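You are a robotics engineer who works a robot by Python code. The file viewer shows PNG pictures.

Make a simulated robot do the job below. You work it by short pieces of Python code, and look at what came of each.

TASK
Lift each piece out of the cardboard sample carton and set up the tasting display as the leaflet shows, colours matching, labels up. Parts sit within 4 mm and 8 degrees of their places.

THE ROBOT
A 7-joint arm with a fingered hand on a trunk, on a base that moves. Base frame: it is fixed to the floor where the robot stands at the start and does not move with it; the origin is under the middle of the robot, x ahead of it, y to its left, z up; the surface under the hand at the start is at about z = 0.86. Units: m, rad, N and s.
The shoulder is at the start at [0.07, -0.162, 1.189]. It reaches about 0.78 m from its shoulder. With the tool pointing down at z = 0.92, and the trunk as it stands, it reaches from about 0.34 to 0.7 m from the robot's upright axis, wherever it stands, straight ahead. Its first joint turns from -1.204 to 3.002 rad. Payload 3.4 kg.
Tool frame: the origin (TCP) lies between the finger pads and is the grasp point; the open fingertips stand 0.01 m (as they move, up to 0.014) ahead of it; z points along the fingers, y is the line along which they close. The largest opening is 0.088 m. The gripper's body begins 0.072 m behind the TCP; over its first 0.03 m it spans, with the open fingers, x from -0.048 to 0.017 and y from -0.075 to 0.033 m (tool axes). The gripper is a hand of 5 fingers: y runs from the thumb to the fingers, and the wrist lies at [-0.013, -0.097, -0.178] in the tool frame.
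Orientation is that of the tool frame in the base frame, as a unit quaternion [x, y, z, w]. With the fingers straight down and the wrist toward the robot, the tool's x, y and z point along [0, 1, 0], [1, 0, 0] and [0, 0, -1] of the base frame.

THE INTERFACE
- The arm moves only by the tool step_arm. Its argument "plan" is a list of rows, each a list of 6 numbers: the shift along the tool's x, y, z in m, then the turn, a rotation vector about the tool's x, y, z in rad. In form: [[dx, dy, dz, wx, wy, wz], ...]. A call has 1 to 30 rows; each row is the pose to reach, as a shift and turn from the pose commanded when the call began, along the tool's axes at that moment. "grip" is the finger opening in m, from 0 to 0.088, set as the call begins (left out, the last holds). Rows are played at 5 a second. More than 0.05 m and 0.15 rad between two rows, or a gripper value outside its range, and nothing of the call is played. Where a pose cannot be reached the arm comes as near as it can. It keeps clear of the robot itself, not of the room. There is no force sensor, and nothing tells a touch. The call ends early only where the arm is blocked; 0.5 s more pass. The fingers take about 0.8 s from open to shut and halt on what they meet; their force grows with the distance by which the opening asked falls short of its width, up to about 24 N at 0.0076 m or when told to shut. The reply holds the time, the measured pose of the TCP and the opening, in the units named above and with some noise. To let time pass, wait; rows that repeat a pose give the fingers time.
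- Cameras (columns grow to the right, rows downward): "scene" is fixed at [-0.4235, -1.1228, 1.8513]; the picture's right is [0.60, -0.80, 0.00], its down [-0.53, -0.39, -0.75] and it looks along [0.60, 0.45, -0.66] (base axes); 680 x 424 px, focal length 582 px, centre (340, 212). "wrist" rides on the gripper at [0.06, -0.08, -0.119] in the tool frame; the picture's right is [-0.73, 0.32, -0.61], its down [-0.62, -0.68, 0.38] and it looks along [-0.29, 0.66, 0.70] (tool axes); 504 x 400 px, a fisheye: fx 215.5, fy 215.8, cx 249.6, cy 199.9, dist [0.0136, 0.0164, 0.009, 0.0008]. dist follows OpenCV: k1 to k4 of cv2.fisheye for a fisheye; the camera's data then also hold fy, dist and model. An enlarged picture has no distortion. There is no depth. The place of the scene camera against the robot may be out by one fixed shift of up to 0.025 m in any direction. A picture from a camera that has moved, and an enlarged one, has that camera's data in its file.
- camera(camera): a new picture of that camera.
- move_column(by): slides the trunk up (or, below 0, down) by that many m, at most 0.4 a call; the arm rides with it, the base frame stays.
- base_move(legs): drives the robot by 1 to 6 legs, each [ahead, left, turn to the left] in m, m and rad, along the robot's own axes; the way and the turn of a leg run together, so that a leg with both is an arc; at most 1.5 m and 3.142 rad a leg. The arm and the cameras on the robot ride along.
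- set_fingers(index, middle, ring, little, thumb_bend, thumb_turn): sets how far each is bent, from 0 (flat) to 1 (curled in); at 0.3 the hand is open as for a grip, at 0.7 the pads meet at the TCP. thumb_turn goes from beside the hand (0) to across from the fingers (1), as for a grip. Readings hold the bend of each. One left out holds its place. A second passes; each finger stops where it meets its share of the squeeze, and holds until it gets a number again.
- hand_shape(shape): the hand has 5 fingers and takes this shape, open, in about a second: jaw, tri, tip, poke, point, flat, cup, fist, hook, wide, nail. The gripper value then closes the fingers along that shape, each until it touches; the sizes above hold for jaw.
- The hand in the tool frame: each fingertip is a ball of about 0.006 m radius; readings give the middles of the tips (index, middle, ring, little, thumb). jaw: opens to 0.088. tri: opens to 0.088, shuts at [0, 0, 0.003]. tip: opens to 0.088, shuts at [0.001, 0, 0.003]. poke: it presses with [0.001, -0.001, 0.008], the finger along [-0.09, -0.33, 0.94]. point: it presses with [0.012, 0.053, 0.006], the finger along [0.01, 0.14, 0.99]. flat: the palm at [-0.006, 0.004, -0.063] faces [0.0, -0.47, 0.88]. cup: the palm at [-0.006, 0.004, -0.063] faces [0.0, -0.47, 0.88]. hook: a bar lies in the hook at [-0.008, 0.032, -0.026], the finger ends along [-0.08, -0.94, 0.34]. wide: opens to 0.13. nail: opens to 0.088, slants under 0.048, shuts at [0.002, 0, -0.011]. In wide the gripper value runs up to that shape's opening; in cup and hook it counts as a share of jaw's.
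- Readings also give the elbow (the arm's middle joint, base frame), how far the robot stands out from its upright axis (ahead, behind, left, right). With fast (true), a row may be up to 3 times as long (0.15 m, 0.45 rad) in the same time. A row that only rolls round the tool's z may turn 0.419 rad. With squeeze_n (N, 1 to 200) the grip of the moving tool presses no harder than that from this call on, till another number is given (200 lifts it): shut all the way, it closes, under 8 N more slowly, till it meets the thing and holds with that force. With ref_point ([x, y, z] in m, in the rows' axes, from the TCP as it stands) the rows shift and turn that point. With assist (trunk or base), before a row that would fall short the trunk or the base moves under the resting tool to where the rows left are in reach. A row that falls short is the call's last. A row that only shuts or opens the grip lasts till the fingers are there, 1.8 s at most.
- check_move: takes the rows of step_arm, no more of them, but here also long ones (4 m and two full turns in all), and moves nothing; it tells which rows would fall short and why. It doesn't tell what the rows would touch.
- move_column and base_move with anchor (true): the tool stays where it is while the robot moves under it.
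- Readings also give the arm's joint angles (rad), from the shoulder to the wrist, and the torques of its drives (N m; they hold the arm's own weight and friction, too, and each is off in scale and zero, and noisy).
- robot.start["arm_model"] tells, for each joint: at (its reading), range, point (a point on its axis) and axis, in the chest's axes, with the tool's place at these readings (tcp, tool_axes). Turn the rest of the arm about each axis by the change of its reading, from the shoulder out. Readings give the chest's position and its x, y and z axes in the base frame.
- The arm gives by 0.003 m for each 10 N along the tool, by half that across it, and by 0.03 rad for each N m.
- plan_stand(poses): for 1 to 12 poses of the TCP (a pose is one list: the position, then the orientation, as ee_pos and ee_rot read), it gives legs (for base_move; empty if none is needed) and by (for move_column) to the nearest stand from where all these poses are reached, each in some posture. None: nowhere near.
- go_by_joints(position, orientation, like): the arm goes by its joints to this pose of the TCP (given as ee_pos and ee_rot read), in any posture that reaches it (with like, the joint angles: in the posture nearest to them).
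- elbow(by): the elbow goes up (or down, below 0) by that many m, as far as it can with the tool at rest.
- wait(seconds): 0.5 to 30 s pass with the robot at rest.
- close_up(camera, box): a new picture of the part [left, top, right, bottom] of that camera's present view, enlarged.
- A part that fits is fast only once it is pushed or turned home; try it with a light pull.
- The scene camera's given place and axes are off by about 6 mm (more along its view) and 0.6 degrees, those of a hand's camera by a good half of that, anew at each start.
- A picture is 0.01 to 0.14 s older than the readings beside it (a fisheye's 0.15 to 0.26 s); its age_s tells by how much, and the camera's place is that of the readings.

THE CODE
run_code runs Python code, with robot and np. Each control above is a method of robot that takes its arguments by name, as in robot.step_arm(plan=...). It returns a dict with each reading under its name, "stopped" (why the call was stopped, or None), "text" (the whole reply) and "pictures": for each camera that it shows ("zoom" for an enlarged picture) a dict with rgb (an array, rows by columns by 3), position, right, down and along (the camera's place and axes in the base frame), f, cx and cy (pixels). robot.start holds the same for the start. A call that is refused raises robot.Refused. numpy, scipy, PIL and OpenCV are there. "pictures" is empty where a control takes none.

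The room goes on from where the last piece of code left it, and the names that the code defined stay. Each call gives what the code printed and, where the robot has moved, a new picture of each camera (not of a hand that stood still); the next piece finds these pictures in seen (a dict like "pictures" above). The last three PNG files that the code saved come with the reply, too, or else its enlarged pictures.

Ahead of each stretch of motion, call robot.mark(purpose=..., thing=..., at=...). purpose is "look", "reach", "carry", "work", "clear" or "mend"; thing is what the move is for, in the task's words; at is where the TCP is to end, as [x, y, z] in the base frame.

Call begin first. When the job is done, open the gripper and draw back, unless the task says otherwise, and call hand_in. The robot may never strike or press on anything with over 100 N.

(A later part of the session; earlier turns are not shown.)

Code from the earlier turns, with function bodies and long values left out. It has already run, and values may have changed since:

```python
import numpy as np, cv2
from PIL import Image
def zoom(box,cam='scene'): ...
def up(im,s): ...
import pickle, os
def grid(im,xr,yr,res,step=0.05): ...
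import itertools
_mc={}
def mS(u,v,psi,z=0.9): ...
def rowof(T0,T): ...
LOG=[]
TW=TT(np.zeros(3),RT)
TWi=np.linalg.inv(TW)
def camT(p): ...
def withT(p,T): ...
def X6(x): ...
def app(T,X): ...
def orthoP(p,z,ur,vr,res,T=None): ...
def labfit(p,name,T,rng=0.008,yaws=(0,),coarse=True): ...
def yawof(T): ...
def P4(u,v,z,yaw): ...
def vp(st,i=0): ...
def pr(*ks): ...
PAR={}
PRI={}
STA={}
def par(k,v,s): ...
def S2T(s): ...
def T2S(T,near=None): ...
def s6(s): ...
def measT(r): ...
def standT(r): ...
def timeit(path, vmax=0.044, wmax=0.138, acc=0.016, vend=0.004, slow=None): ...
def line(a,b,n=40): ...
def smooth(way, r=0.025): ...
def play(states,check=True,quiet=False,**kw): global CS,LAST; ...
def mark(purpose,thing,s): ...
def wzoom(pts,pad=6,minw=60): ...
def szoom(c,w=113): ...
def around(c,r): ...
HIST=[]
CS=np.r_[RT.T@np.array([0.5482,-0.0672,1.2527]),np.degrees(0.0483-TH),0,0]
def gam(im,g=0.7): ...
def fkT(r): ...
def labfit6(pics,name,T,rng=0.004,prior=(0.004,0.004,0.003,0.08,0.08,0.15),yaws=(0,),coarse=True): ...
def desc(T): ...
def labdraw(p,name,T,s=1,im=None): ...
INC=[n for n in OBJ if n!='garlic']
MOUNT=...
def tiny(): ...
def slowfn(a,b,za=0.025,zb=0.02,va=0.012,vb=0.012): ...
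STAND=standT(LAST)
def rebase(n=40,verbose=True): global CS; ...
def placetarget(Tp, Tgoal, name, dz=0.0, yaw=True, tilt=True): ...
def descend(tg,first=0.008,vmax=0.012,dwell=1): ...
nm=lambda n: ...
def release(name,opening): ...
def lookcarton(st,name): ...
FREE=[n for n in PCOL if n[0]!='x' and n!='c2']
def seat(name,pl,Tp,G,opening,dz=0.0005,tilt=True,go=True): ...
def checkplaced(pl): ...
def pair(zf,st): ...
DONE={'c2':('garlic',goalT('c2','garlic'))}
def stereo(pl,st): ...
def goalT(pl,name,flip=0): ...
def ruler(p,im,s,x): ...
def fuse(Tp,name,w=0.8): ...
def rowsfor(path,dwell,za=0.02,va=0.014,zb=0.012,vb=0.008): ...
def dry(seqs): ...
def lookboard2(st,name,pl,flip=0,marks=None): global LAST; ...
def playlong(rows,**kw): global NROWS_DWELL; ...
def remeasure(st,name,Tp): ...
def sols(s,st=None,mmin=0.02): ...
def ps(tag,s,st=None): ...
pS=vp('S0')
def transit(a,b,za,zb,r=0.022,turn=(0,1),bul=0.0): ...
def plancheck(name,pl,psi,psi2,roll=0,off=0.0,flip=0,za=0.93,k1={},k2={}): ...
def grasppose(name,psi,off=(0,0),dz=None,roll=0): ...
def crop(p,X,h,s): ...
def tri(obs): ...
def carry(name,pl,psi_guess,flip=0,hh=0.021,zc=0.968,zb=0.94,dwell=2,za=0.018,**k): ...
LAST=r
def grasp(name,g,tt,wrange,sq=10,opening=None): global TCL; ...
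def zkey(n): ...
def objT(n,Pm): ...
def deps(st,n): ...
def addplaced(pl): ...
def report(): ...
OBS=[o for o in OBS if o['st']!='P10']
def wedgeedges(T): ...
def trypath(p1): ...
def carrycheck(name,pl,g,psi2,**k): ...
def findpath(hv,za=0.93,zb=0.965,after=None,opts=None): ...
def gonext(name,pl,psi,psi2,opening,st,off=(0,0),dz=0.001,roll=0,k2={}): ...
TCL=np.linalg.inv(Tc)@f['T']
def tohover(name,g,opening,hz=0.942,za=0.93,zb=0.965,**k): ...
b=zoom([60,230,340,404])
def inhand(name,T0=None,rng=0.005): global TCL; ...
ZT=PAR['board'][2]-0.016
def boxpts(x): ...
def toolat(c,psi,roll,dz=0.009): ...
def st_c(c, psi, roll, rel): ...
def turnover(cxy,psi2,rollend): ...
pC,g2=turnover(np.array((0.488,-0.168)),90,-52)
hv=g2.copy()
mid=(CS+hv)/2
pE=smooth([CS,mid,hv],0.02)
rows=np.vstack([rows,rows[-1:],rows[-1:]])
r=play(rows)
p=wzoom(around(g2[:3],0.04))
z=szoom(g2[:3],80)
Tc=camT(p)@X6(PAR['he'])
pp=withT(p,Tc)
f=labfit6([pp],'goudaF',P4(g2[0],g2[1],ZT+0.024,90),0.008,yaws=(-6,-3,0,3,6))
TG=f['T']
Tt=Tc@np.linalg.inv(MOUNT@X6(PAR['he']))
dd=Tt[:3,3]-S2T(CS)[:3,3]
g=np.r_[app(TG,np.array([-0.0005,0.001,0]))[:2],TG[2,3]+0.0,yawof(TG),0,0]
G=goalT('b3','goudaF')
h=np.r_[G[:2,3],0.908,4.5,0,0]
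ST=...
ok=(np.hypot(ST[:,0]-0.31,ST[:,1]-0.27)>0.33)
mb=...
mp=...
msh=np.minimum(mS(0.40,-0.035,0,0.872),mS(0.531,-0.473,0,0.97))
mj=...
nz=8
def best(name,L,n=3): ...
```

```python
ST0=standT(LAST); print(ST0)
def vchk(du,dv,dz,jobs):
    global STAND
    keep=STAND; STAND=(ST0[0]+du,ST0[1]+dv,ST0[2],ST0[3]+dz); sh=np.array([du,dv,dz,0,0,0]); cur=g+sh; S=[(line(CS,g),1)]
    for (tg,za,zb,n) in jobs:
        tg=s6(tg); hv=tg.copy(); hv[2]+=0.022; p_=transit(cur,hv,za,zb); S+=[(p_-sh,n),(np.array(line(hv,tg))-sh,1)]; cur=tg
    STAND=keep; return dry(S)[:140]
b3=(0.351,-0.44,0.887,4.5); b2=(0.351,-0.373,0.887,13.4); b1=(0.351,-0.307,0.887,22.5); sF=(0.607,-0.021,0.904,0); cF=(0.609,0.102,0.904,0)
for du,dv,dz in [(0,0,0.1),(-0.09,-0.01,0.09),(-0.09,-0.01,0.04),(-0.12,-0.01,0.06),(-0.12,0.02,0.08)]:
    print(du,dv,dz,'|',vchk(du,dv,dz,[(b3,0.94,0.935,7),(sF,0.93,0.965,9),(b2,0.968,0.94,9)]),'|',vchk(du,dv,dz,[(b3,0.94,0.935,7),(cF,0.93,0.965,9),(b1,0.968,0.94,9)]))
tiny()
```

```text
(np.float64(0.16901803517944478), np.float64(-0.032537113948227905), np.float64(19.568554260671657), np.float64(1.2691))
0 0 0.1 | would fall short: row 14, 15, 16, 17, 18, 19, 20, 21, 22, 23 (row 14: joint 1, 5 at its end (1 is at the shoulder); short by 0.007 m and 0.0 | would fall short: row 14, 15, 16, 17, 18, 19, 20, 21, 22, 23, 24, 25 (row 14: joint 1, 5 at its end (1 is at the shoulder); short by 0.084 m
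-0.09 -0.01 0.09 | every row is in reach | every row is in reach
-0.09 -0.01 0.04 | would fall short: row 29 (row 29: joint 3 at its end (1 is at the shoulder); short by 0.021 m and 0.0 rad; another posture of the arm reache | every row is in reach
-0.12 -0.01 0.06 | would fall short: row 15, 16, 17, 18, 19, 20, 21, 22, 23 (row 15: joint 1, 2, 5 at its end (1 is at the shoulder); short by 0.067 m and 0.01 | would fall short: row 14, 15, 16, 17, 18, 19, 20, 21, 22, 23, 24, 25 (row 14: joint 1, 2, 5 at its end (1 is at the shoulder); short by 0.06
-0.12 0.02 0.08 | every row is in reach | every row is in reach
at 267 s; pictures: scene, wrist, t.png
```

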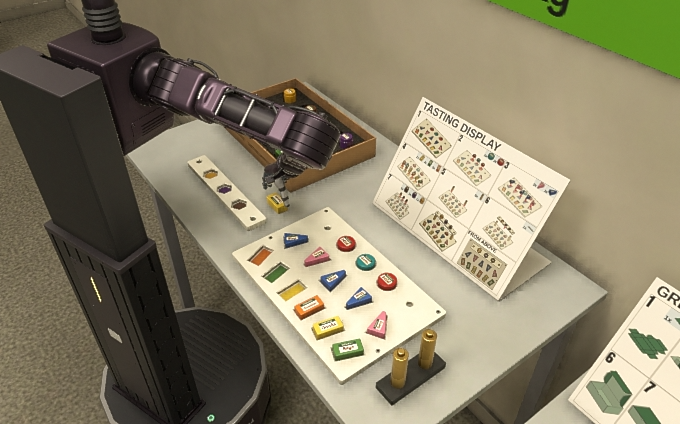

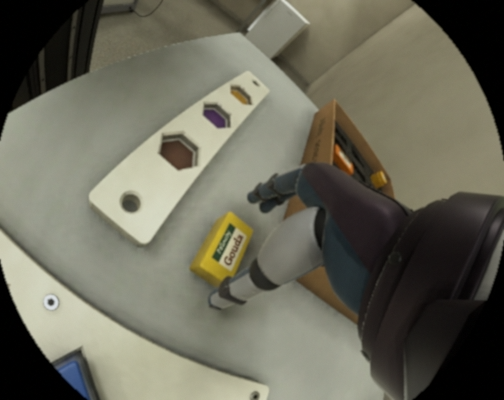

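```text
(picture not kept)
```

```python
CURBASE=''
def addstation(st,pics,base=None,sp=0.0007,sr=0.002):
    STA[st]=dict(cam=pics[0]['cam'],T=camT(pics[0]),pics=pics,base=CURBASE if base is None else base)
    if pics[0]['cam']!='scene': PAR['st_'+st]=np.zeros(6); PRI['st_'+st]=(np.zeros(6),np.array([sp]*3+[sr]*3))
def ride(r,dz=0.0,before=None):
    global CS,LAST,STAND,HIST
    T=S2T(CS); T[2,3]+=dz
    if before is not None:
        a=before['robot x, y, heading']; b=r['robot x, y, heading']
        T=TWi@P4(b[0],b[1],0,np.degrees(b[2]))@np.linalg.inv(P4(a[0],a[1],0,np.degrees(a[2])))@TW@T
    D=T@np.linalg.inv(S2T(CS)); CS=T2S(T,CS[3]); LAST=r; LOG.append({k:v for k,v in r.items() if k!='pictures'}); STAND=standT(r)
    HIST=[(T2S(D@S2T(h[0]),h[0][3]),T2S(D@S2T(h[1]),h[0][3]),None,None) for h in HIST[-8:]]
    m=T2S(measT(r),CS[3]); HIST.append((CS.copy(),m,None,None)); e=m-CS
    print('t',r['time_s'],r['stopped'],'stand',np.round(STAND,3),'err',np.round(np.r_[e[:3]*1000,e[3:]],1),'w',r['gripper_width'])
def step_base(du,dv,dth=0.0):
    h=np.radians(standT(LAST)[2]); b=LAST
    r=robot.base_move(legs=[[float(du*np.cos(h)+dv*np.sin(h)),float(-du*np.sin(h)+dv*np.cos(h)),float(dth)]]); ride(r,before=b)
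mark('mend',nm('goudaF'),g)
r=play(descend(g,first=0.006,vmax=0.012,dwell=0),grip=0.07)
r=play([CS],grip=0.0,squeeze_n=10,quiet=True); print('grip',r['gripper_width'],[r['fingertips'][i] for i in(0,1,4)])
p,f=inhand('goudaF',TG); assert 0.05<r['gripper_width']<0.056
mark('mend',nm('goudaF'),[0.351,-0.44,0.887])
ride(robot.move_column(by=0.085),dz=0.085)
step_base(-0.09,-0.01); CURBASE='1'; par('base_1',[0,0,0],[0.003,0.003,0.004])
p,f=inhand('goudaF'); tiny()
```

```text
t 268.4 rows 4 stopped None cmd [ 0.4814 -0.1668  0.8791 89.1678  0.      0.    ] err mm/deg [-1.2  0.7  1.3  0.3 -0.  -0.5] w 0.0718 chest z 1.2691
grip 0.0564 [[0.0073, 0.0313, 0.0047], [-0.0065, 0.0313, 0.0029], [0.0, -0.0375, 0.0027]]
pos [ 482.9 -170.5  878. ] yaw 88.9 tilt(u,v) [-0.5 -0.2] score 0.65 in hand [-1.1 -3.3  0.9] w 0.0564
Traceback (most recent call last):
  File "code102", line 22, in <module>
    p,f=inhand('goudaF',TG); assert 0.05<r['gripper_width']<0.056
                                    ^^^^^^^^^^^^^^^^^^^^^^^^^^^^^
AssertionError
at 270 s; pictures: scene, wrist, 991_zoom.png
```

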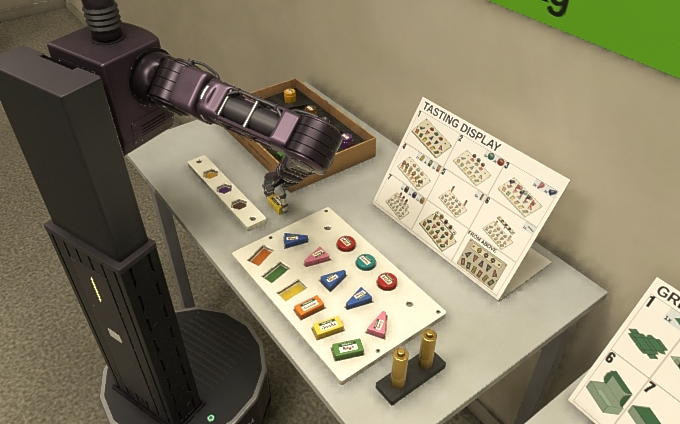

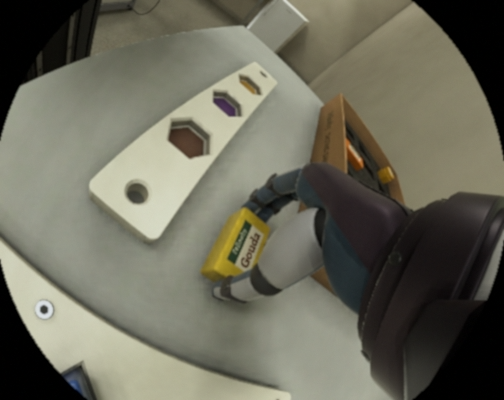

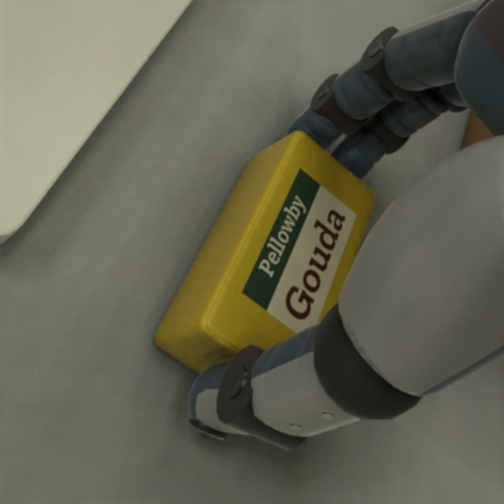

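```python
r=robot.wait(seconds=0.5); LAST=r; print(r['gripper_width'],[r['fingertips'][i] for i in(0,1,4)],r['bend'])
p,f=inhand('goudaF'); tiny()
```

```text
0.0529 [[0.0067, 0.0292, 0.0025], [-0.0066, 0.0288, 0.0032], [0.0, -0.0375, 0.0027]] [0.49, 0.49, 0.98, 0.99, 0.44, 0.99]
pos [ 483.  -169.6  877.9] yaw 89.1 tilt(u,v) [-0.9 -0.2] score 0.66 in hand [-1.1 -2.4  0.9] w 0.0529
at 270 s; pictures: scene, wrist, t.png
```

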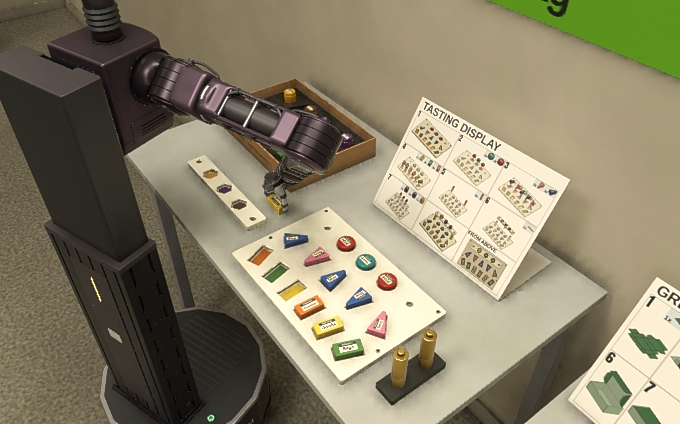

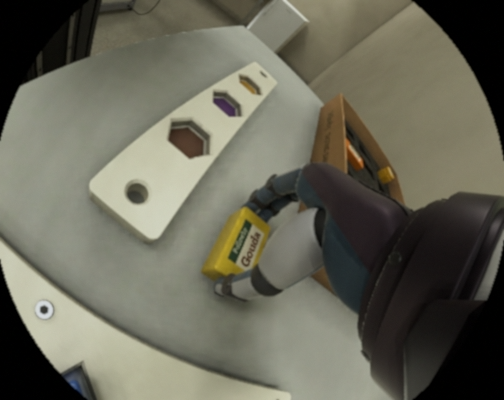

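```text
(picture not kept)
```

```python
mark('mend',nm('goudaF'),[0.351,-0.44,0.887])
ride(robot.move_column(by=0.085),dz=0.085)
step_base(-0.09,-0.01); CURBASE='1'; par('base_1',[0,0,0],[0.003,0.003,0.004])
p,f=inhand('goudaF'); assert LAST['gripper_width']>0.048
Tl=S2T(CS)@MOUNT@X6(PAR['he'])@TCL
h=placetarget(Tl,goalT('b3','goudaF'),'goudaF',dz=0.023,tilt=False); h[4:]=0; e=h.copy(); e[2]-=0.023; print(h)
k=findpath(h,CS[2],0.935,after=[(line(h,e),1)])
path=transit(CS,h,CS[2],0.935,**k); rows=timeit(path,vmax=0.036,wmax=0.113,acc=0.012,slow=slowfn(path[0],path[-1],0,0.012,1,0.008),vend=0.002); rows=np.vstack([rows,rows[-1:],rows[-1:]])
r=playlong(rows); print(k,r['joint angles']); assert r['gripper_width']>0.045
Tp,G=lookboard2('P17','goudaF','b3'); pr('base_1')
```

```text
t 271.8 None stand [ 0.169 -0.033 19.569  1.352] err [ 0.6  0.4 -1.   0.3 -0.  -0.5] w 0.0521
t 273.4 None stand [ 0.076 -0.044 19.425  1.354] err [ 0.   4.9  0.7  0.4 -0.2 -0. ] w 0.0536
pos [ 390.9 -180.   963.8] yaw 87.8 tilt(u,v) [-0.5 -0. ] score 0.67 in hand [-0.4 -2.3  0.8] w 0.0536
[ 0.35342066 -0.43918202  0.90979919  5.93168728  0.          0.        ]
t 278.1 rows 19 stopped None cmd [ 0.3534 -0.4392  0.9098  5.9317  0.      0.    ] err mm/deg [ 2.8  5.7  0.3  0.5  0.  -0.3] w 0.0532 chest z 1.3546
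{} [1.902, 2.492, -2.555, 1.831, 1.241, -0.302, -0.307]
P17 12 blocks, med 0.02 true-cmd [ 3.6  6.3  0.9  0.5 -0.  -0.2] he [-2.2 -1.8 -2.1 -3.2 -1.9 -4.5]
wrist pos [ 354.7 -435.1  909.8] yaw 5.9 tilt(u,v) [ 0.4 -0.1] [162] 0.05 0.72 in hand [-1.9 -2.5  0.9]
scene pos [ 355.1 -434.1  909.8] yaw 5.5 tilt(u,v) [ 0.4 -0.1] 0.61 0.80
goal  pos [ 351.1 -440.   885.8] yaw 4.5 tilt(u,v) [0. 0.]
fused [0.1 0.5 0.4]
base_1 [ 1.33  0.55 -0.53] +- [1.48 1.43 1.77]
at 278 s; pictures: scene, wrist, a.png
```

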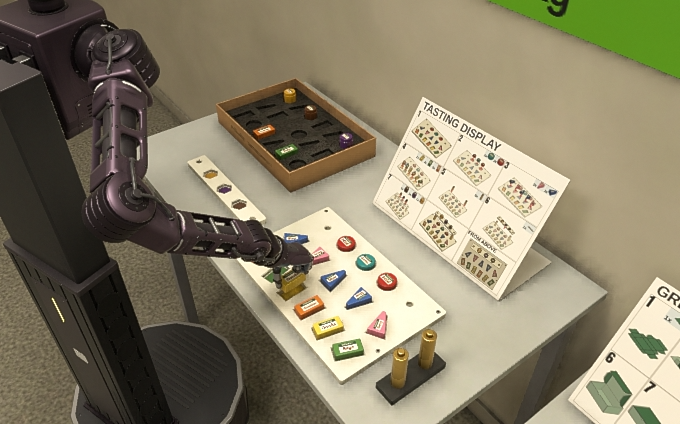

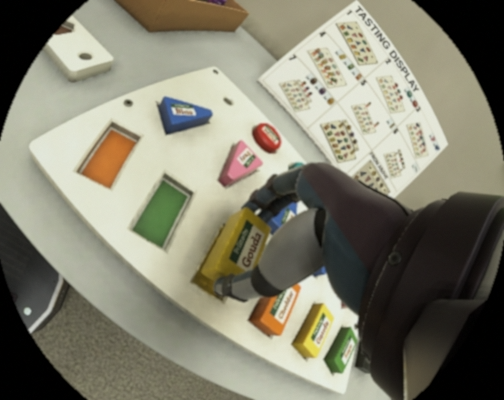

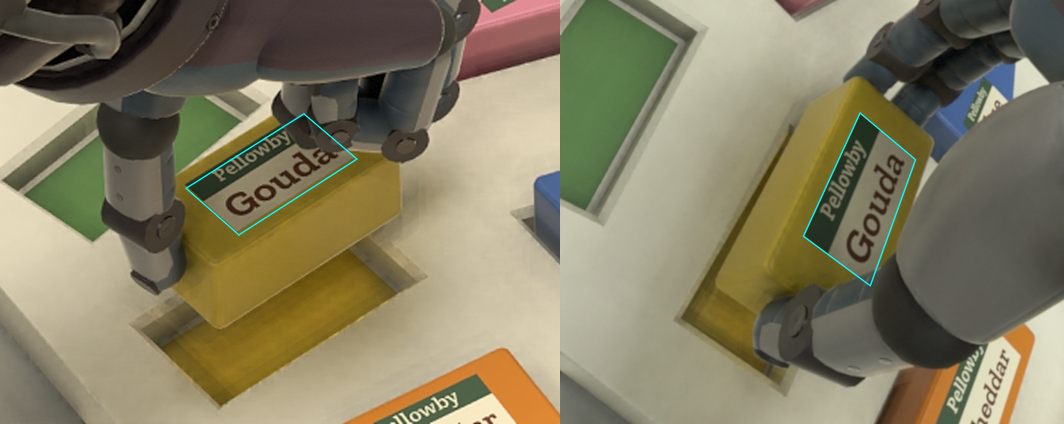

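```python
seat('goudaF','b3',Tp,G,0.066,dz=0.0)
HIST=HIST[-3:]; rebase()
tt=gonext('sageF','b2',0,13.4,None,'H14',(0.0,0.001))
pair(checkplaced('b3'),'H14'); addplaced('b3'); print(LAST['fingertips'],desc(objT('sageF',PAR)))
pS=vp('S0'); b=grid(orthoP(pS,0.921,(0.535,0.585),(-0.1,0.16),0.0003),(0.535,0.585),(-0.1,0.16),0.0003,0.01)
Image.fromarray(gam(b)).save('b.png')
```

```text
Traceback (most recent call last):
  File "code105", line 2, in <module>
    seat('goudaF','b3',Tp,G,0.066,dz=0.0)
    ~~~~^^^^^^^^^^^^^^^^^^^^^^^^^^^^^^^^^
RuntimeError: would fall short: row 4, 5 (row 4: joint 2, 3 at its end (1 is at the shoulder); short by 0.005 m and 0.0 rad; another posture of the arm reaches the last pose; with assist the robot looks for a place from which the rows are in reach)
fingertips at the last pose, as now bent (base frame): [[0.241, -0.521, 0.882], [0.237, -0.536, 0.883], [0.203, -0.542, 0.941], [0.2, -0.551, 0.945], [0.175, -0.515, 0.883]]
at 278 s; pictures: scene, wrist
```

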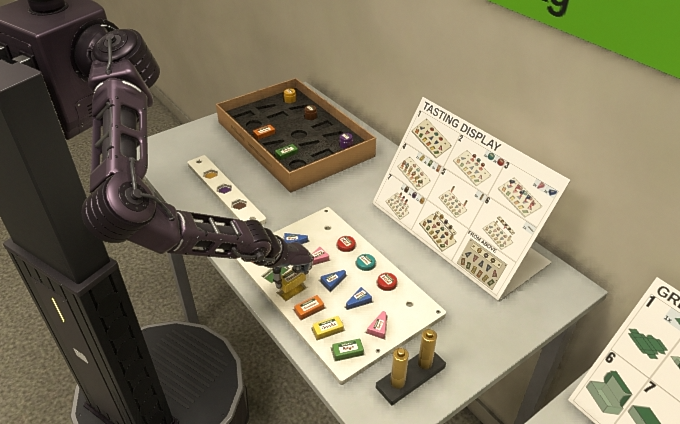

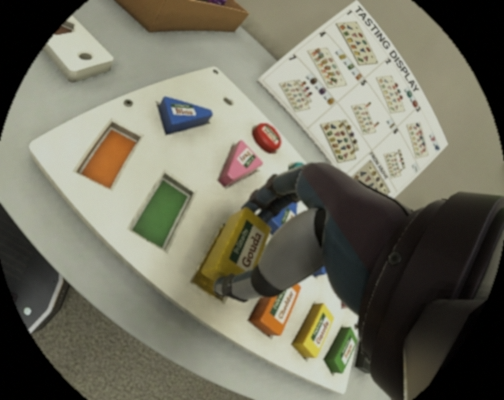

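```python
tg=placetarget(Tp,G,'goudaF',dz=0.0); t1=tg.copy(); t1[2]=CS[2]-0.006
p0=vp('P17'); TCL=np.linalg.inv(camT(p0))@Tp
r=play(np.vstack([timeit(line(CS,t1),vmax=0.006,acc=0.005,vend=0.002),t1[None]]))
dz=float(tg[2]-CS[2]); print(dz)
hist_keep=HIST[-3:]; HIST=hist_keep
ride(robot.move_column(by=round(dz,4)),dz=dz)
p,f=inhand('goudaF'); print(desc(G))
z=szoom(G[:3,3],75); fs=labfit(z,'goudaF',G,0.006,yaws=(-3,0,3)); print(None if fs is None else desc(fs['T']))
Image.fromarray(gam(np.hstack([z['rgb'][:,60:620],p['rgb'][40:464]]),0.8)).save('a.png')
```

```text
t 279.3 rows 3 stopped None cmd [ 0.3496 -0.4446  0.9038  4.5411 -0.154  -0.367 ] err mm/deg [ 2.5  5.1  0.5  0.6  0.1 -0. ] w 0.0532 chest z 1.3562
-0.01841215677014929
t 280.3 None stand [ 0.076 -0.043 19.431  1.335] err [ 3.3  6.4  0.8  0.7  0.1 -0.3] w 0.0528
pos [ 350.6 -440.5  885.8] yaw 4.6 tilt(u,v) [-0.1  0. ] score 0.72 in hand [-1.9 -2.6  0.9] w 0.0528
pos [ 351.1 -440.   885.8] yaw 4.5 tilt(u,v) [0. 0.]
pos [ 351.1 -439.9  885.8] yaw 4.5 tilt(u,v) [0. 0.]
at 280 s; pictures: scene, wrist, a.png
```

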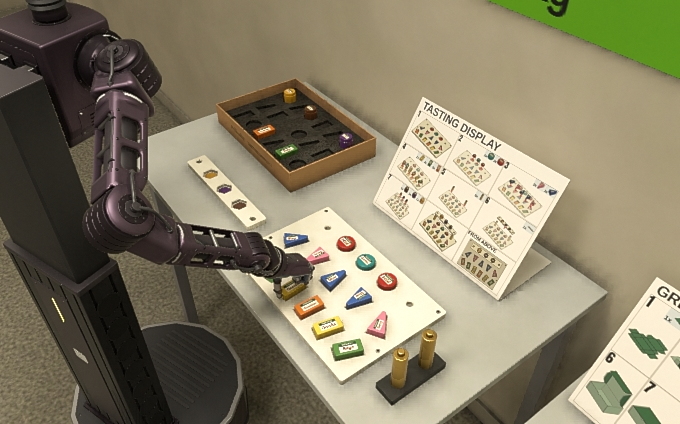

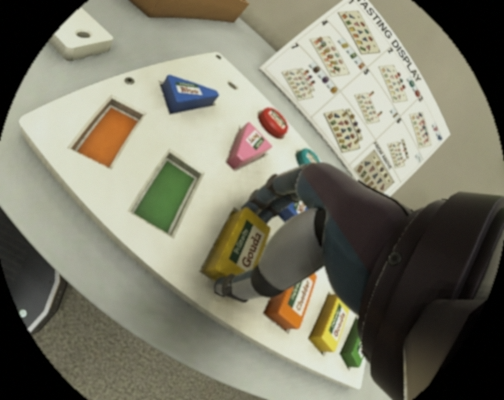

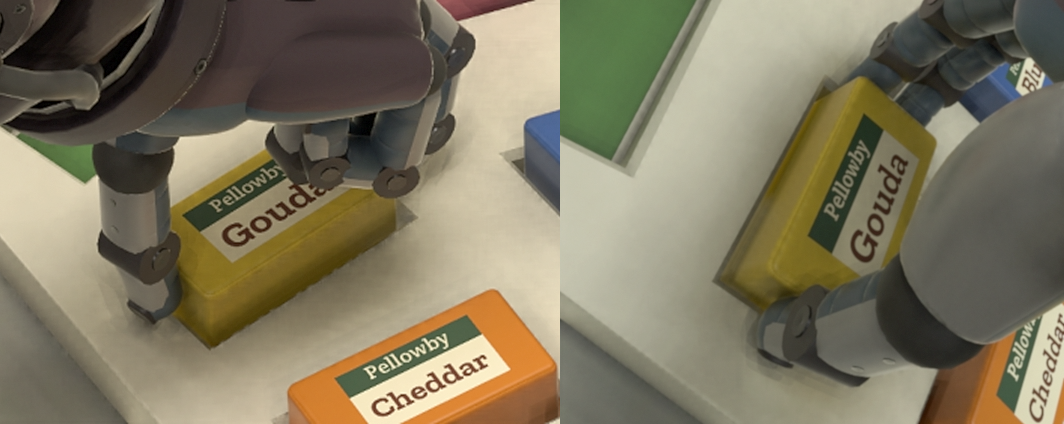

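```python
FREE.remove('b3'); DONE['b3']=('goudaF',G); release('goudaF',0.073)
rebase()
tt=gonext('sageF','b2',0,13.4,None,'H14',(0.0,0.001))
pair(checkplaced('b3'),'H14'); addplaced('b3'); print(LAST['fingertips'],desc(objT('sageF',PAR)))
pS=vp('S0'); b=grid(orthoP(pS,0.921,(0.535,0.585),(-0.1,0.16),0.0003),(0.535,0.585),(-0.1,0.16),0.0003,0.01)
Image.fromarray(gam(b)).save('b.png')
```

```text
released 0.074
rebase [ 2.9  5.6  0.5  1.2 -4.2  9.6] rms [0.3 0.7 0.2 0.1 0.4 0.5]
{} would fall short: row 8, 9, 10, 11, 12, 13, 14, 15, 16, 17, 18, 19, 20 (row 8: joint 2, 3 at its end (1 is at 
{'turn': (0, 0.6)} would fall short: row 8, 9, 10, 11, 12, 13, 14, 15, 16, 17, 18, 19, 20 (row 8: joint 2, 3 at its end (1 is at 
{'turn': (0, 0.3)} would fall short: row 8, 9, 10, 11, 12, 13, 14, 15, 16, 17, 18, 19, 20 (row 8: joint 2, 3 at its end (1 is at 
{'turn': (0.3, 1)} would fall short: row 8, 9, 10, 11, 12, 13, 14, 15, 16, 17, 18, 19, 20 (row 8: joint 2, 3 at its end (1 is at 
{'bul': 0.03} would fall short: row 8, 9, 10, 11, 12, 13, 14, 15, 16, 17, 18, 19, 20 (row 8: joint 2, 3 at its end (1 is at 
{'turn': (0, 0.5), 'bul': 0.03} would fall short: row 8, 9, 10, 11, 12, 13, 14, 15, 16, 17, 18, 19, 20 (row 8: joint 2, 3 at its end (1 is at 
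Traceback (most recent call last):
  File "code107", line 4, in <module>
    tt=gonext('sageF','b2',0,13.4,None,'H14',(0.0,0.001))
  File "code77", line 16, in gonext
    k=findpath(hv,after=[(line(hv,g),1),(p2,13),(line(h,h-[0,0,0.021,0,0,0]),1)])
  File "code77", line 12, in findpath
    raise RuntimeError('no path')
RuntimeError: no path
at 282 s; pictures: scene, wrist
```

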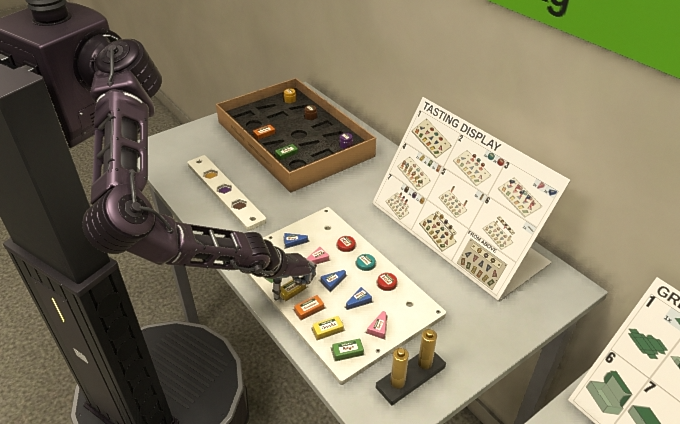

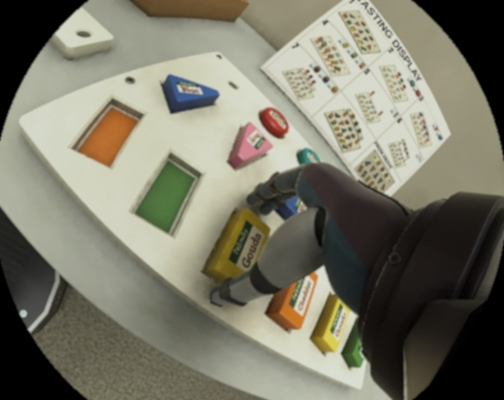

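```python
print(LAST['joint angles'])
for nme,s_ in (('b2',b2),('b1',b1),('sF',sF),('cF',cF)): ps(nme,s6(s_))
g=grasppose('sageF',0,(0,0.001),dz=0.001); hv=g.copy(); hv[2]=0.942
G=goalT('b2','sageF'); h=np.r_[G[:2,3],0.909,13.4,0,0]; p2=transit(g,h,0.968,0.94)
def viapath(a,via,b,za,zb,r=0.04):
    a1=a.copy(); a1[2]=za; b1_=b.copy(); b1_[2]=zb
    mid=smooth([a1]+[s6(v) for v in via]+[b1_],0.08)
    return smooth([a]+list(mid[::10])+[b1_,b],0.02)
for via in [(0.45,-0.40,0.95,4),(0.52,-0.38,0.96,2),(0.55,-0.30,0.965,0),(0.48,-0.33,0.99,2),(0.5,-0.35,0.96,25)]:
    p1=viapath(CS,[via],hv,0.93,0.965); print(via,len(rowsfor(p1,2)),dry([(p1,14),(line(hv,g),1),(p2,13),(line(h,h-[0,0,0.023,0,0,0]),2)])[:140])
tiny()
```

```text
[1.923, 2.517, -2.559, 1.803, 1.276, -0.297, -0.36]
b2 [ 0.351 -0.373  0.887 13.4    0.   ]
     0 -180 -123 0.38 [-0.77  0.12  0.89  1.97  1.07 -1.   -0.77] [ 0.03 -0.29  1.11]
     0 81 81 0.15 [ 2.19  1.51  2.42  1.97 -1.1  -0.86  2.68] [ 0.31 -0.46  1.32]
     0 171 177 0.09 [-1.06  0.41  0.63  1.97  1.1  -0.58 -0.46] [ 0.03 -0.38  1.18]
     1 -180 -123 0.38 [-0.77  0.12  0.89  1.97 -2.07  1.    2.38] [ 0.03 -0.29  1.11]
     1 81 81 0.15 [ 2.19  1.51  2.42  1.97  2.04  0.86 -0.46] [ 0.31 -0.46  1.32]
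     1 171 177 0.09 [-1.06  0.41  0.63  1.97 -2.04  0.58  2.68] [ 0.03 -0.38  1.18]
     2 81 87 0.35 [-0.19  1.61 -1.45  1.97 -1.11 -0.82  2.65] [ 0.3  -0.46  1.32]
     3 81 87 0.54 [-0.19  1.61 -1.45  1.97  2.04  0.82 -0.49] [ 0.3  -0.46  1.32]
b1 [ 0.351 -0.307  0.887 22.5    0.   ]
     0 -180 -126 0.37 [-0.77  0.05  0.77  2.1   0.98 -1.04 -0.8 ] [ 0.02 -0.27  1.1 ]
     0 93 93 0.41 [-0.71  1.55 -0.83  2.1  -0.98 -0.77  2.31] [ 0.3  -0.46  1.3 ]
     0 165 177 0.11 [-1.04  0.42  0.49  2.1   0.92 -0.6  -0.38] [ 0.03 -0.38  1.17]
     1 -180 -126 0.37 [-0.77  0.05  0.77  2.1  -2.16  1.04  2.34] [ 0.02 -0.27  1.1 ]
     1 93 93 0.41 [-0.71  1.55 -0.83  2.1   2.17  0.77 -0.84] [ 0.3  -0.46  1.3 ]
     1 168 177 0.11 [-1.04  0.42  0.49  2.1  -2.22  0.6   2.76] [ 0.03 -0.38  1.17]
     2 93 93 0.26 [ 2.43  1.59  2.31  2.1  -0.98 -0.77  2.31] [ 0.3  -0.46  1.3 ]
     3 93 93 0.26 [ 2.43  1.59  2.31  2.1   2.17  0.77 -0.84] [ 0.3  -0.46  1.3 ]
sF [ 0.607 -0.021  0.904  0.     0.   ]
     0 -180 -59 0.23 [ 0.98  0.69 -1.64  1.66  0.35 -1.19  1.7 ] [ 0.45 -0.27  1.19]
     0 135 177 0.36 [ 1.32  0.6  -2.16  1.66  0.46 -1.06  2.04] [ 0.49 -0.23  1.25]
     1 -180 -171 0.07 [ 0.98  0.69 -1.64  1.66 -2.79  1.19 -1.44] [ 0.45 -0.27  1.19]
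     1 -81 -72 0.06 [ 0.19 -0.18  0.11  1.66  2.8   1.2  -2.93] [ 0.26 -0.09  1.04]
     1 135 177 0.21 [ 1.42  0.53 -2.32  1.66 -2.65  1.   -0.97] [ 0.5  -0.21  1.27]
cF [0.609 0.102 0.904 0.    0.   ]
     0 -180 -66 0.21 [ 1.11  0.3  -1.77  1.34  0.49 -1.21  1.78] [ 0.47 -0.14  1.2 ]
     0 132 177 0.36 [ 1.34  0.21 -2.17  1.34  0.69 -1.05  2.03] [ 0.49 -0.11  1.25]
     1 -180 -162 0.21 [ 1.11  0.3  -1.77  1.34 -2.65  1.21 -1.37] [ 0.47 -0.14  1.2 ]
     1 -99 -66 0.18 [ 0.36 -0.22 -0.21  1.34  2.65  1.21 -2.52] [ 0.3  -0.06  1.06]
     1 132 177 0.36 [ 1.34  0.21 -2.17  1.34 -2.45  1.05 -1.11] [ 0.49 -0.11  1.25]
(0.45, -0.4, 0.95, 4) 19 would fall short: row 6, 7, 8, 9, 10, 11, 12, 13, 14, 15, 16, 17, 18, 19, 20, 21, 22, 23, 24, 29, 30 (row 6: joint 2, 3 at its end (1 is at 
(0.52, -0.38, 0.96, 2) 20 would fall short: row 6, 7, 8, 9, 10, 11, 12, 13, 14, 15, 16, 17, 18, 19, 20, 21, 22, 23, 24, 29, 30 (row 6: joint 2, 3 at its end (1 is at 
(0.55, -0.3, 0.965, 0) 20 would fall short: row 6, 7, 8, 9, 10, 11, 12, 13, 14, 15, 16, 17, 18, 19, 20, 21, 22, 23, 24, 29, 30 (row 6: joint 2, 3 at its end (1 is at 
(0.48, -0.33, 0.99, 2) 19 every row is in reach
(0.5, -0.35, 0.96, 25) 19 every row is in reach
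at 282 s; pictures: scene, wrist, t.png
```

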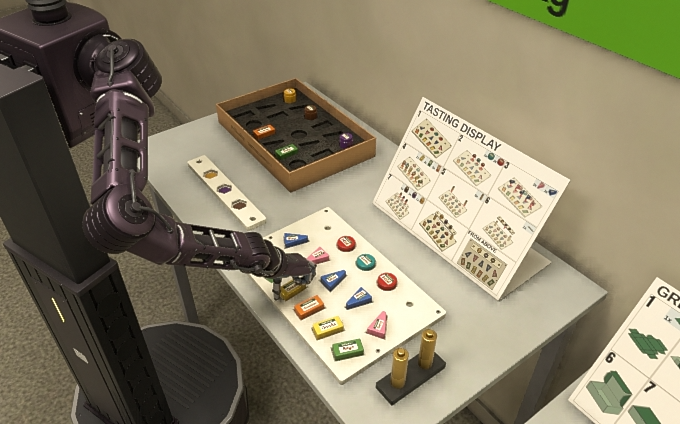

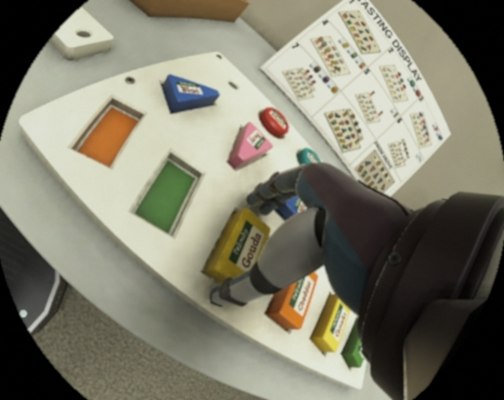

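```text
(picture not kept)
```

```python
def rowscheck(rows): return robot.check_move(plan=[rowof(S2T(CS),S2T(s)) for s in rows])['text'].split('\n')[0][:140]
p1=viapath(CS,[(0.48,-0.33,0.99,10)],hv,0.935,0.97); rows=rowsfor(p1,2); c=rowscheck(rows); print(c)
if not c.startswith('every'):
    p1=viapath(CS,[(0.48,-0.33,0.99,2)],hv,0.93,0.965); rows=rowsfor(p1,2); print(rowscheck(rows))
mark('reach',nm('sageF'),g); r=playlong(rows); print(r['joint angles'])
tt=lookcarton('H14','sageF')
pair(checkplaced('b3'),'H14'); addplaced('b3'); print(LAST['fingertips'],desc(objT('sageF',PAR)))
pS=vp('S0'); b=grid(orthoP(pS,0.921,(0.535,0.585),(-0.1,0.16),0.0003),(0.535,0.585),(-0.1,0.16),0.0003,0.01)
Image.fromarray(gam(b)).save('b.png')
```

```text
every row is in reach
t 286.8 rows 20 stopped None cmd [ 0.607  -0.0204  0.942  -1.455   0.      0.    ] err mm/deg [ 2.  -1.7  0.3  0.   0.1  0.2] w 0.0741 chest z 1.3343
[1.344, 0.675, -2.039, 1.785, 0.515, -1.168, 1.948]
H14 3 blocks, med 0.02 true-cmd [ 1.2 -1.5  0.9  0.1  0.2  0.3] he [-2.2 -1.8 -2.1 -3.2 -1.9 -4.5]
placed goudaF b3 off mm [-0.7 -0.3] deg 0.0 score 0.78
[[0.0067, 0.0427, 0.0031], [-0.0079, 0.0423, 0.0032], [-0.0215, -0.0058, -0.0473], [-0.0307, -0.0071, -0.0517], [0.0001, -0.0434, 0.0032]] pos [607.  -21.4 902.5] yaw -1.5 tilt(u,v) [0. 0.]
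at 287 s; pictures: scene, wrist, a.png, b.png
```

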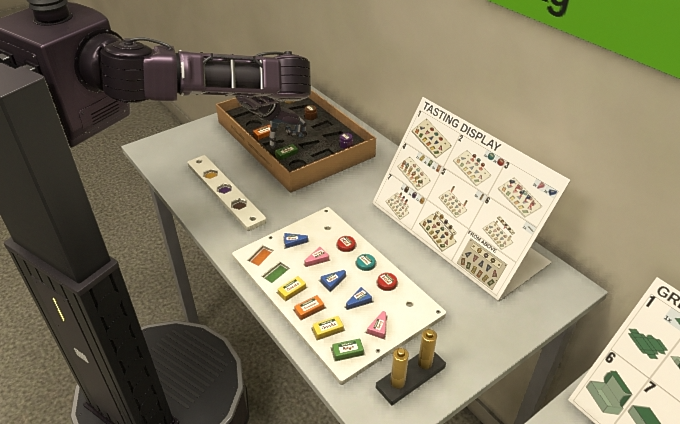

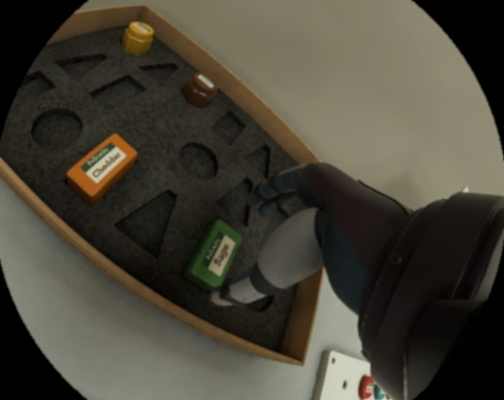

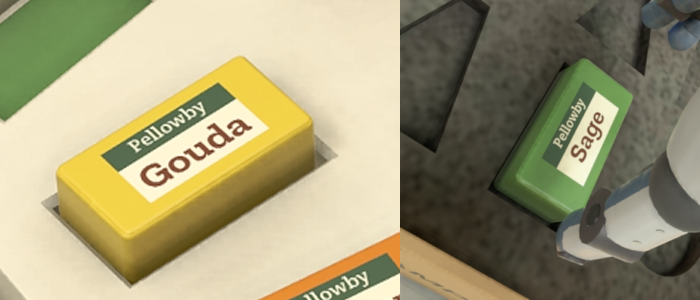

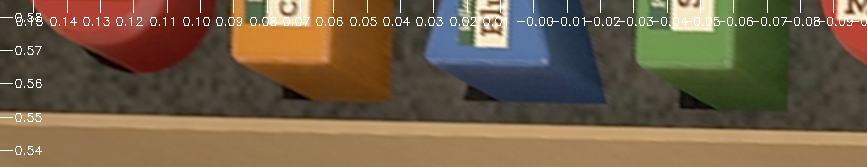

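```python
def grasp(name,g,tt,wrange,sq=10,opening=None):
    global TCL,LAST
    tg=g.copy(); tg[:4]-=(tt-CS)[:4]
    rows=descend(tg,first=0.01,vmax=0.016,dwell=0)
    r=play(rows) if opening is None else play(rows,grip=opening)
    r=play([CS],grip=0.0,squeeze_n=sq,quiet=True)
    if r['gripper_width']>wrange[1]: r=LAST=robot.wait(seconds=0.5)
    print('grip',r['gripper_width'],[r['fingertips'][i] for i in(0,1,4)])
    p,f=inhand(name,objT(name,PAR),0.007)
    if name in INC: INC.remove(name)
    if not wrange[0]<r['gripper_width']<wrange[1]+0.001 or np.degrees(np.linalg.norm(f['T'][:2,2]))>4:
        Image.fromarray(labdraw(p,name,f['T'])).save('a.png'); raise RuntimeError('grip width or tilt')
    return p,f
def carrypaths(a,h,zc,zb):
    for k in (dict(),dict(bul=0.03),dict(turn=(0,0.5)),dict(turn=(0.5,1)),dict(bul=-0.03),dict(bul=0.06)): yield k,transit(a,h,zc,zb,**k)
    m=(a+h)/2
    for dz,dp in ((0.0,20),(0.03,0),(0.0,-15),(0.03,20)):
        v=m.copy(); v[2]=zc+dz; v[3]+=dp; v[0]+=0.02; yield (dz,dp),viapath(a,[v],h,zc,zb)
def pickpath(a,h,zc,zb,down,pre=()):
    for k,p_ in carrypaths(a,h,zc,zb):
        c=dry(list(pre)+[(p_,22),(line(h,h-[0,0,down,0,0,0]),3)])
        if c.startswith('every') and len(rowsfor(p_,0))<=30: return k,p_
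        print(k,c[:100])
    raise RuntimeError('no carry path')
def carry(name,pl,psi_guess,flip=0,hh=0.021,zc=0.968,zb=0.94):
    Tl=S2T(CS)@MOUNT@X6(PAR['he'])@TCL
    h=placetarget(Tl,goalT(pl,name,flip),name,dz=hh,tilt=False); h[3]=psi_guess+(h[3]-psi_guess+180)%360-180; h[4:]=CS[4:]
    k,p_=pickpath(CS,h,zc,zb,hh+0.008); e=h.copy(); e[2]-=hh; mark('carry',nm(name),e)
    r=playlong(rowsfor(p_,2,za=0.018,va=0.012)); print(k,r['joint angles'])
    if r['gripper_width']<0.012: raise RuntimeError('hand empty')
g=grasppose('sageF',0,(0.0005,0.001),dz=0.001)
print(pickpath(g,h,0.968,0.94,0.029,pre=[(line(CS,g),1)])[0])
p,f=grasp('sageF',g,tt,(0.049,0.0545))
carry('sageF','b2',13.4)
Tp,G=lookboard2('P18','sageF','b2')
```

```text
{}
t 288.3 rows 5 stopped None cmd [ 0.6063 -0.0189  0.9026 -1.5853  0.      0.    ] err mm/deg [ 2.4 -0.3 -0.4  0.2  0.3 -0. ] w 0.0737 chest z 1.3352
grip 0.0549 [[0.0066, 0.0323, 0.0032], [-0.0073, 0.032, 0.003], [-0.0003, -0.0342, 0.0028]]
pos [606.9 -19.5 901.7] yaw -1.2 tilt(u,v) [0.1 0.2] score 0.82 in hand [-1.2 -0.3  0.5] w 0.0549
t 295.0 rows 19 stopped None cmd [ 0.351  -0.3719  0.9074 13.4701  0.      0.    ] err mm/deg [ 0.7  1.8 -1.3 -0.1 -0.   0.5] w 0.0533 chest z 1.3369
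{} [1.105, 1.784, -2.578, 2.044, -1.068, -0.614, 2.463]
P18 9 blocks, med 0.03 true-cmd [0.4 0.1 0.1 0.  0.  0.5] he [-2.2 -1.8 -2.1 -3.2 -1.9 -4.5]
wrist pos [ 351.4 -374.1  906.9] yaw 14.1 tilt(u,v) [ 0.9 -1.3] [164] 0.05 0.78 in hand [-2.2 -0.5  0.5]
scene pos [ 352.4 -373.2  906.9] yaw 13.9 tilt(u,v) [ 0.9 -1.3] 0.67 0.81
goal  pos [ 351.1 -373.3  885.8] yaw 13.5 tilt(u,v) [0. 0.]
fused [0.6 0.3 0.5]
at 295 s; pictures: scene, wrist, a.png
```

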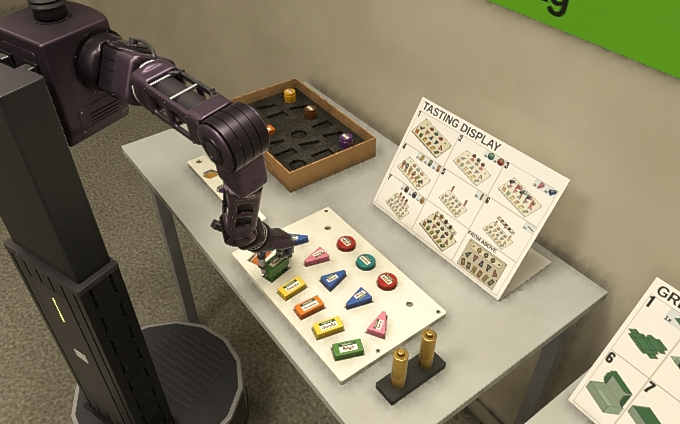

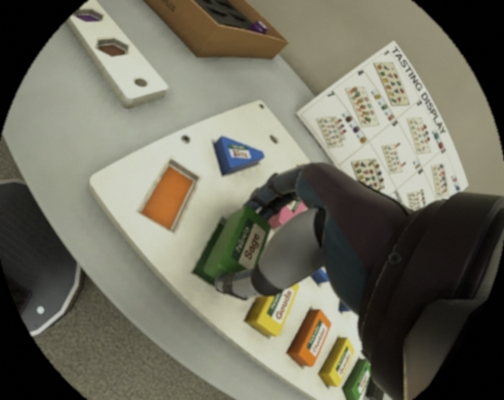

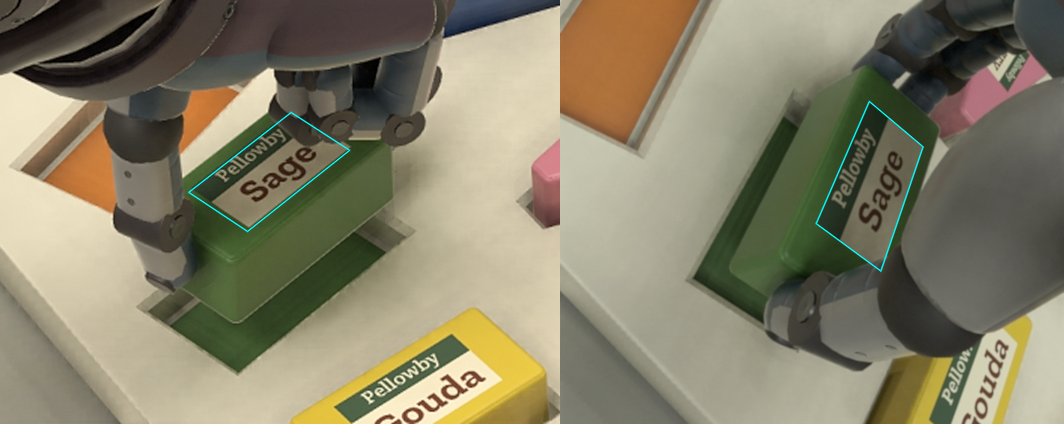

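```python
seat('sageF','b2',Tp,G,0.068,dz=0.0005)
rebase()
def reachpath(hv,za,zb,after):
    for k,p_ in carrypaths(CS,hv,za,zb) if False else list(carrypaths2(CS,hv,za,zb)):
        rows=rowsfor(p_,2)
        if len(rows)>30: continue
        c=rowscheck(rows)
        if c.startswith('every') and after: c=dry([(p_,14)]+after)
        if c.startswith('every'): return k,rows
        print(k,c[:100])
    raise RuntimeError('no path')
def carrypaths2(a,h,za,zb):
    for k in (dict(),dict(bul=0.03),dict(turn=(0,0.5)),dict(turn=(0.5,1))): yield k,transit(a,h,za,zb,**k)
    m=(a+h)/2
    for dz,dp in ((0.03,0),(0.0,20),(0.03,20),(0.0,-15)):
        v=m.copy(); v[2]=max(za,zb)+dz; v[3]+=dp; v[0]+=0.02; yield (dz,dp),viapath(a,[v],h,za,zb)
g=grasppose('chedF',0,(0.0005,0.001),dz=0.001); hv=g.copy(); hv[2]=0.942
G=goalT('b1','chedF'); h=np.r_[G[:2,3],0.909,22.5,0,0]; p2=transit(g,h,0.968,0.94)
k,rows=reachpath(hv,0.935,0.967,[(line(hv,g),1),(p2,13),(line(h,h-[0,0,0.026,0,0,0]),2)])
mark('reach',nm('chedF'),g); r=playlong(rows); print(k,r['joint angles'])
tt=lookcarton('H15','chedF')
pair(checkplaced('b2'),'H15'); addplaced('b2')
```

```text
t 296.0 rows 4 stopped None cmd [ 0.3501 -0.3714  0.8862 12.9336 -1.4677 -0.6235] err mm/deg [-1.2 -0.8  0.1  0.1 -0.2 -0. ] w 0.0532 chest z 1.3369
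moved in hand [-0.6 -0.3 -0.5] z lag 1.4 tilt [-0.3 -0. ]
released 0.0688
rebase [ 0.3 -0.1 -0.   0.3  0.6 -1. ] rms [1.1 0.9 0.5 0.6 0.7 0.8]
t 302.3 rows 21 stopped None cmd [ 0.6094  0.1034  0.942  -1.4573  0.      0.    ] err mm/deg [-1.3  0.9 -1.8  0.3  0.3  0.4] w 0.0688 chest z 1.3372
{} [1.229, 0.325, -1.84, 1.459, 0.592, -1.271, 1.84]
H15 2 blocks, med 0.02 true-cmd [ 1.1  0.7 -1.8  0.3  0.2  0.3] he [-2.2 -1.8 -2.1 -3.1 -1.9 -4.6]
placed sageF b2 off mm [-0.5  0.2] deg -0.2 score 0.83
at 302 s; pictures: scene, wrist, a.png
```

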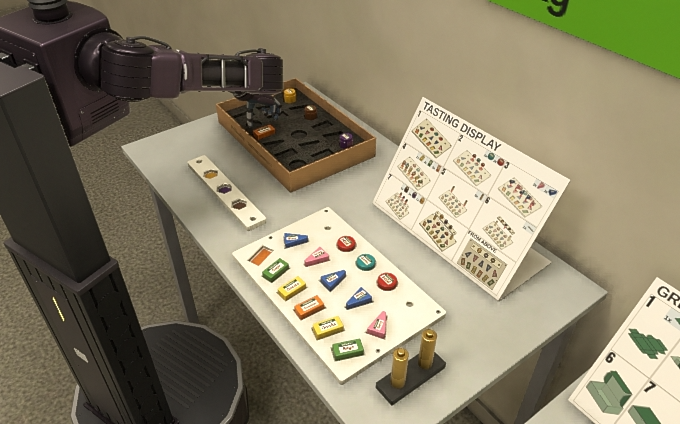

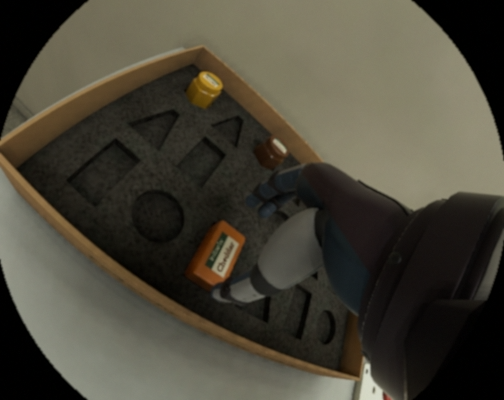

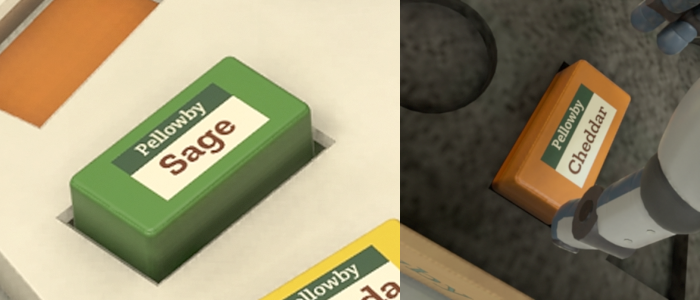

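```python
g=grasppose('chedF',0,(0.0005,0.0005),dz=0.0015)
print(pickpath(g,h,0.968,0.94,0.029,pre=[(line(CS,g),1)])[0])
p,f=grasp('chedF',g,tt,(0.049,0.0545))
carry('chedF','b1',22.5)
Tp,G=lookboard2('P19','chedF','b1')
```

```text
{}
t 303.5 rows 4 stopped None cmd [ 0.6083  0.1022  0.9058 -1.7656  0.      0.    ] err mm/deg [-1.2  0.2 -0.8  0.2 -0.1  0.1] w 0.0688 chest z 1.3372
grip 0.0534 [[0.0079, 0.0323, 0.0037], [-0.007, 0.0318, 0.003], [-0.0001, -0.0335, 0.003]]
pos [606.5 103.3 902.1] yaw -1.3 tilt(u,v) [0.  0.5] score 0.85 in hand [ 1.3 -0.4  2.8] w 0.0534
t 310.1 rows 20 stopped None cmd [ 0.3517 -0.3075  0.9096 22.3137  0.      0.    ] err mm/deg [-0.5  1.3 -1.1  0.1  0.1  0.2] w 0.0528 chest z 1.3386
{} [1.033, 1.66, -2.525, 2.176, -0.939, -0.714, 2.227]
P19 5 blocks, med 0.04 true-cmd [0.7 0.6 0.2 0.2 0.2 0.2] he [-2.2 -1.7 -2.1 -3.2 -1.9 -4.5]
wrist pos [ 351.4 -305.8  906.8] yaw 21.8 tilt(u,v) [-0.  -0.3] [171] 0.05 0.70 in hand [ 1.4 -0.5  3.1]
scene pos [ 351.7 -305.4  906.8] yaw 21.5 tilt(u,v) [-0.  -0.3] 0.67 0.94
goal  pos [ 351.  -306.5  885.8] yaw 22.5 tilt(u,v) [0. 0.]
fused [0.2 0.1 0.2]
at 310 s; pictures: scene, wrist, a.png
```

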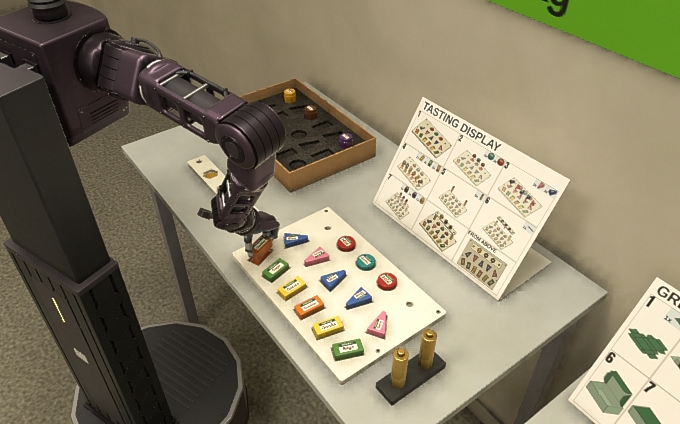

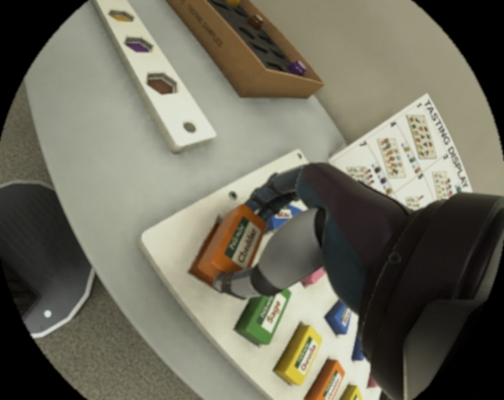

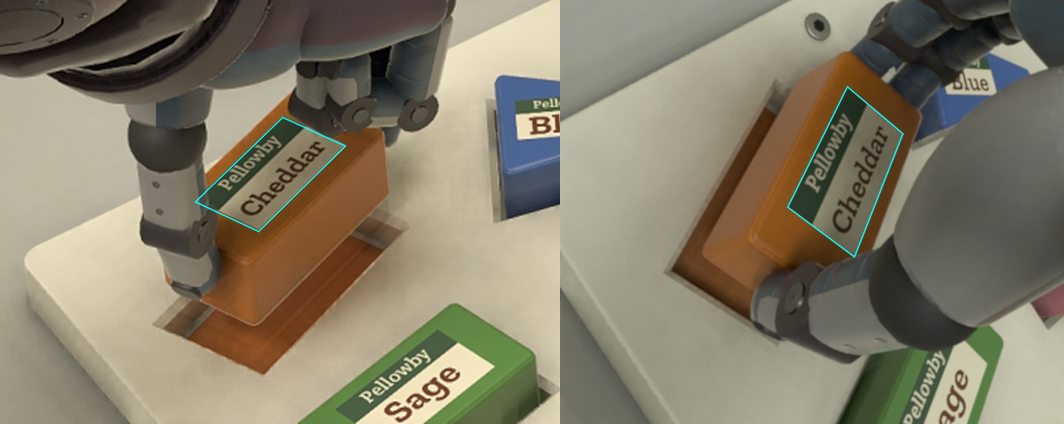

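```python
seat('chedF','b1',Tp,G,0.068,dz=0.0)
rebase(); pickle.dump((PAR,PRI,OBS,DONE),open('state.pkl','wb'))
zp=szoom([0.425,-0.752,0.91],113); zh=szoom([0.531,-0.622,0.872],40)
Image.fromarray(gam(np.hstack([up(zp['rgb'],1.5),up(zh['rgb'][:,170:510],1.5)]),0.8)).save('a.png')
# leaflet panels 5 and 6
l5=zoom([425,175,480,225]); Image.fromarray(l5['rgb']).save('b.png')
```

```text
t 311.1 rows 4 stopped None cmd [ 0.3512 -0.3083  0.8885 23.0555 -0.2278  0.1151] err mm/deg [-1.2  0.  -0.2 -0.1 -0.2  0.1] w 0.0528 chest z 1.3386
moved in hand [-0.1 -0.3 -0.1] z lag 0.9 tilt [-0.1  0.2]
released 0.0699
rebase [-0.5  0.1 -0.1 -0.6  0.9  1. ] rms [1.1 0.8 0.6 0.7 0.7 0.6]
at 312 s; pictures: scene, wrist, a.png, b.png
```

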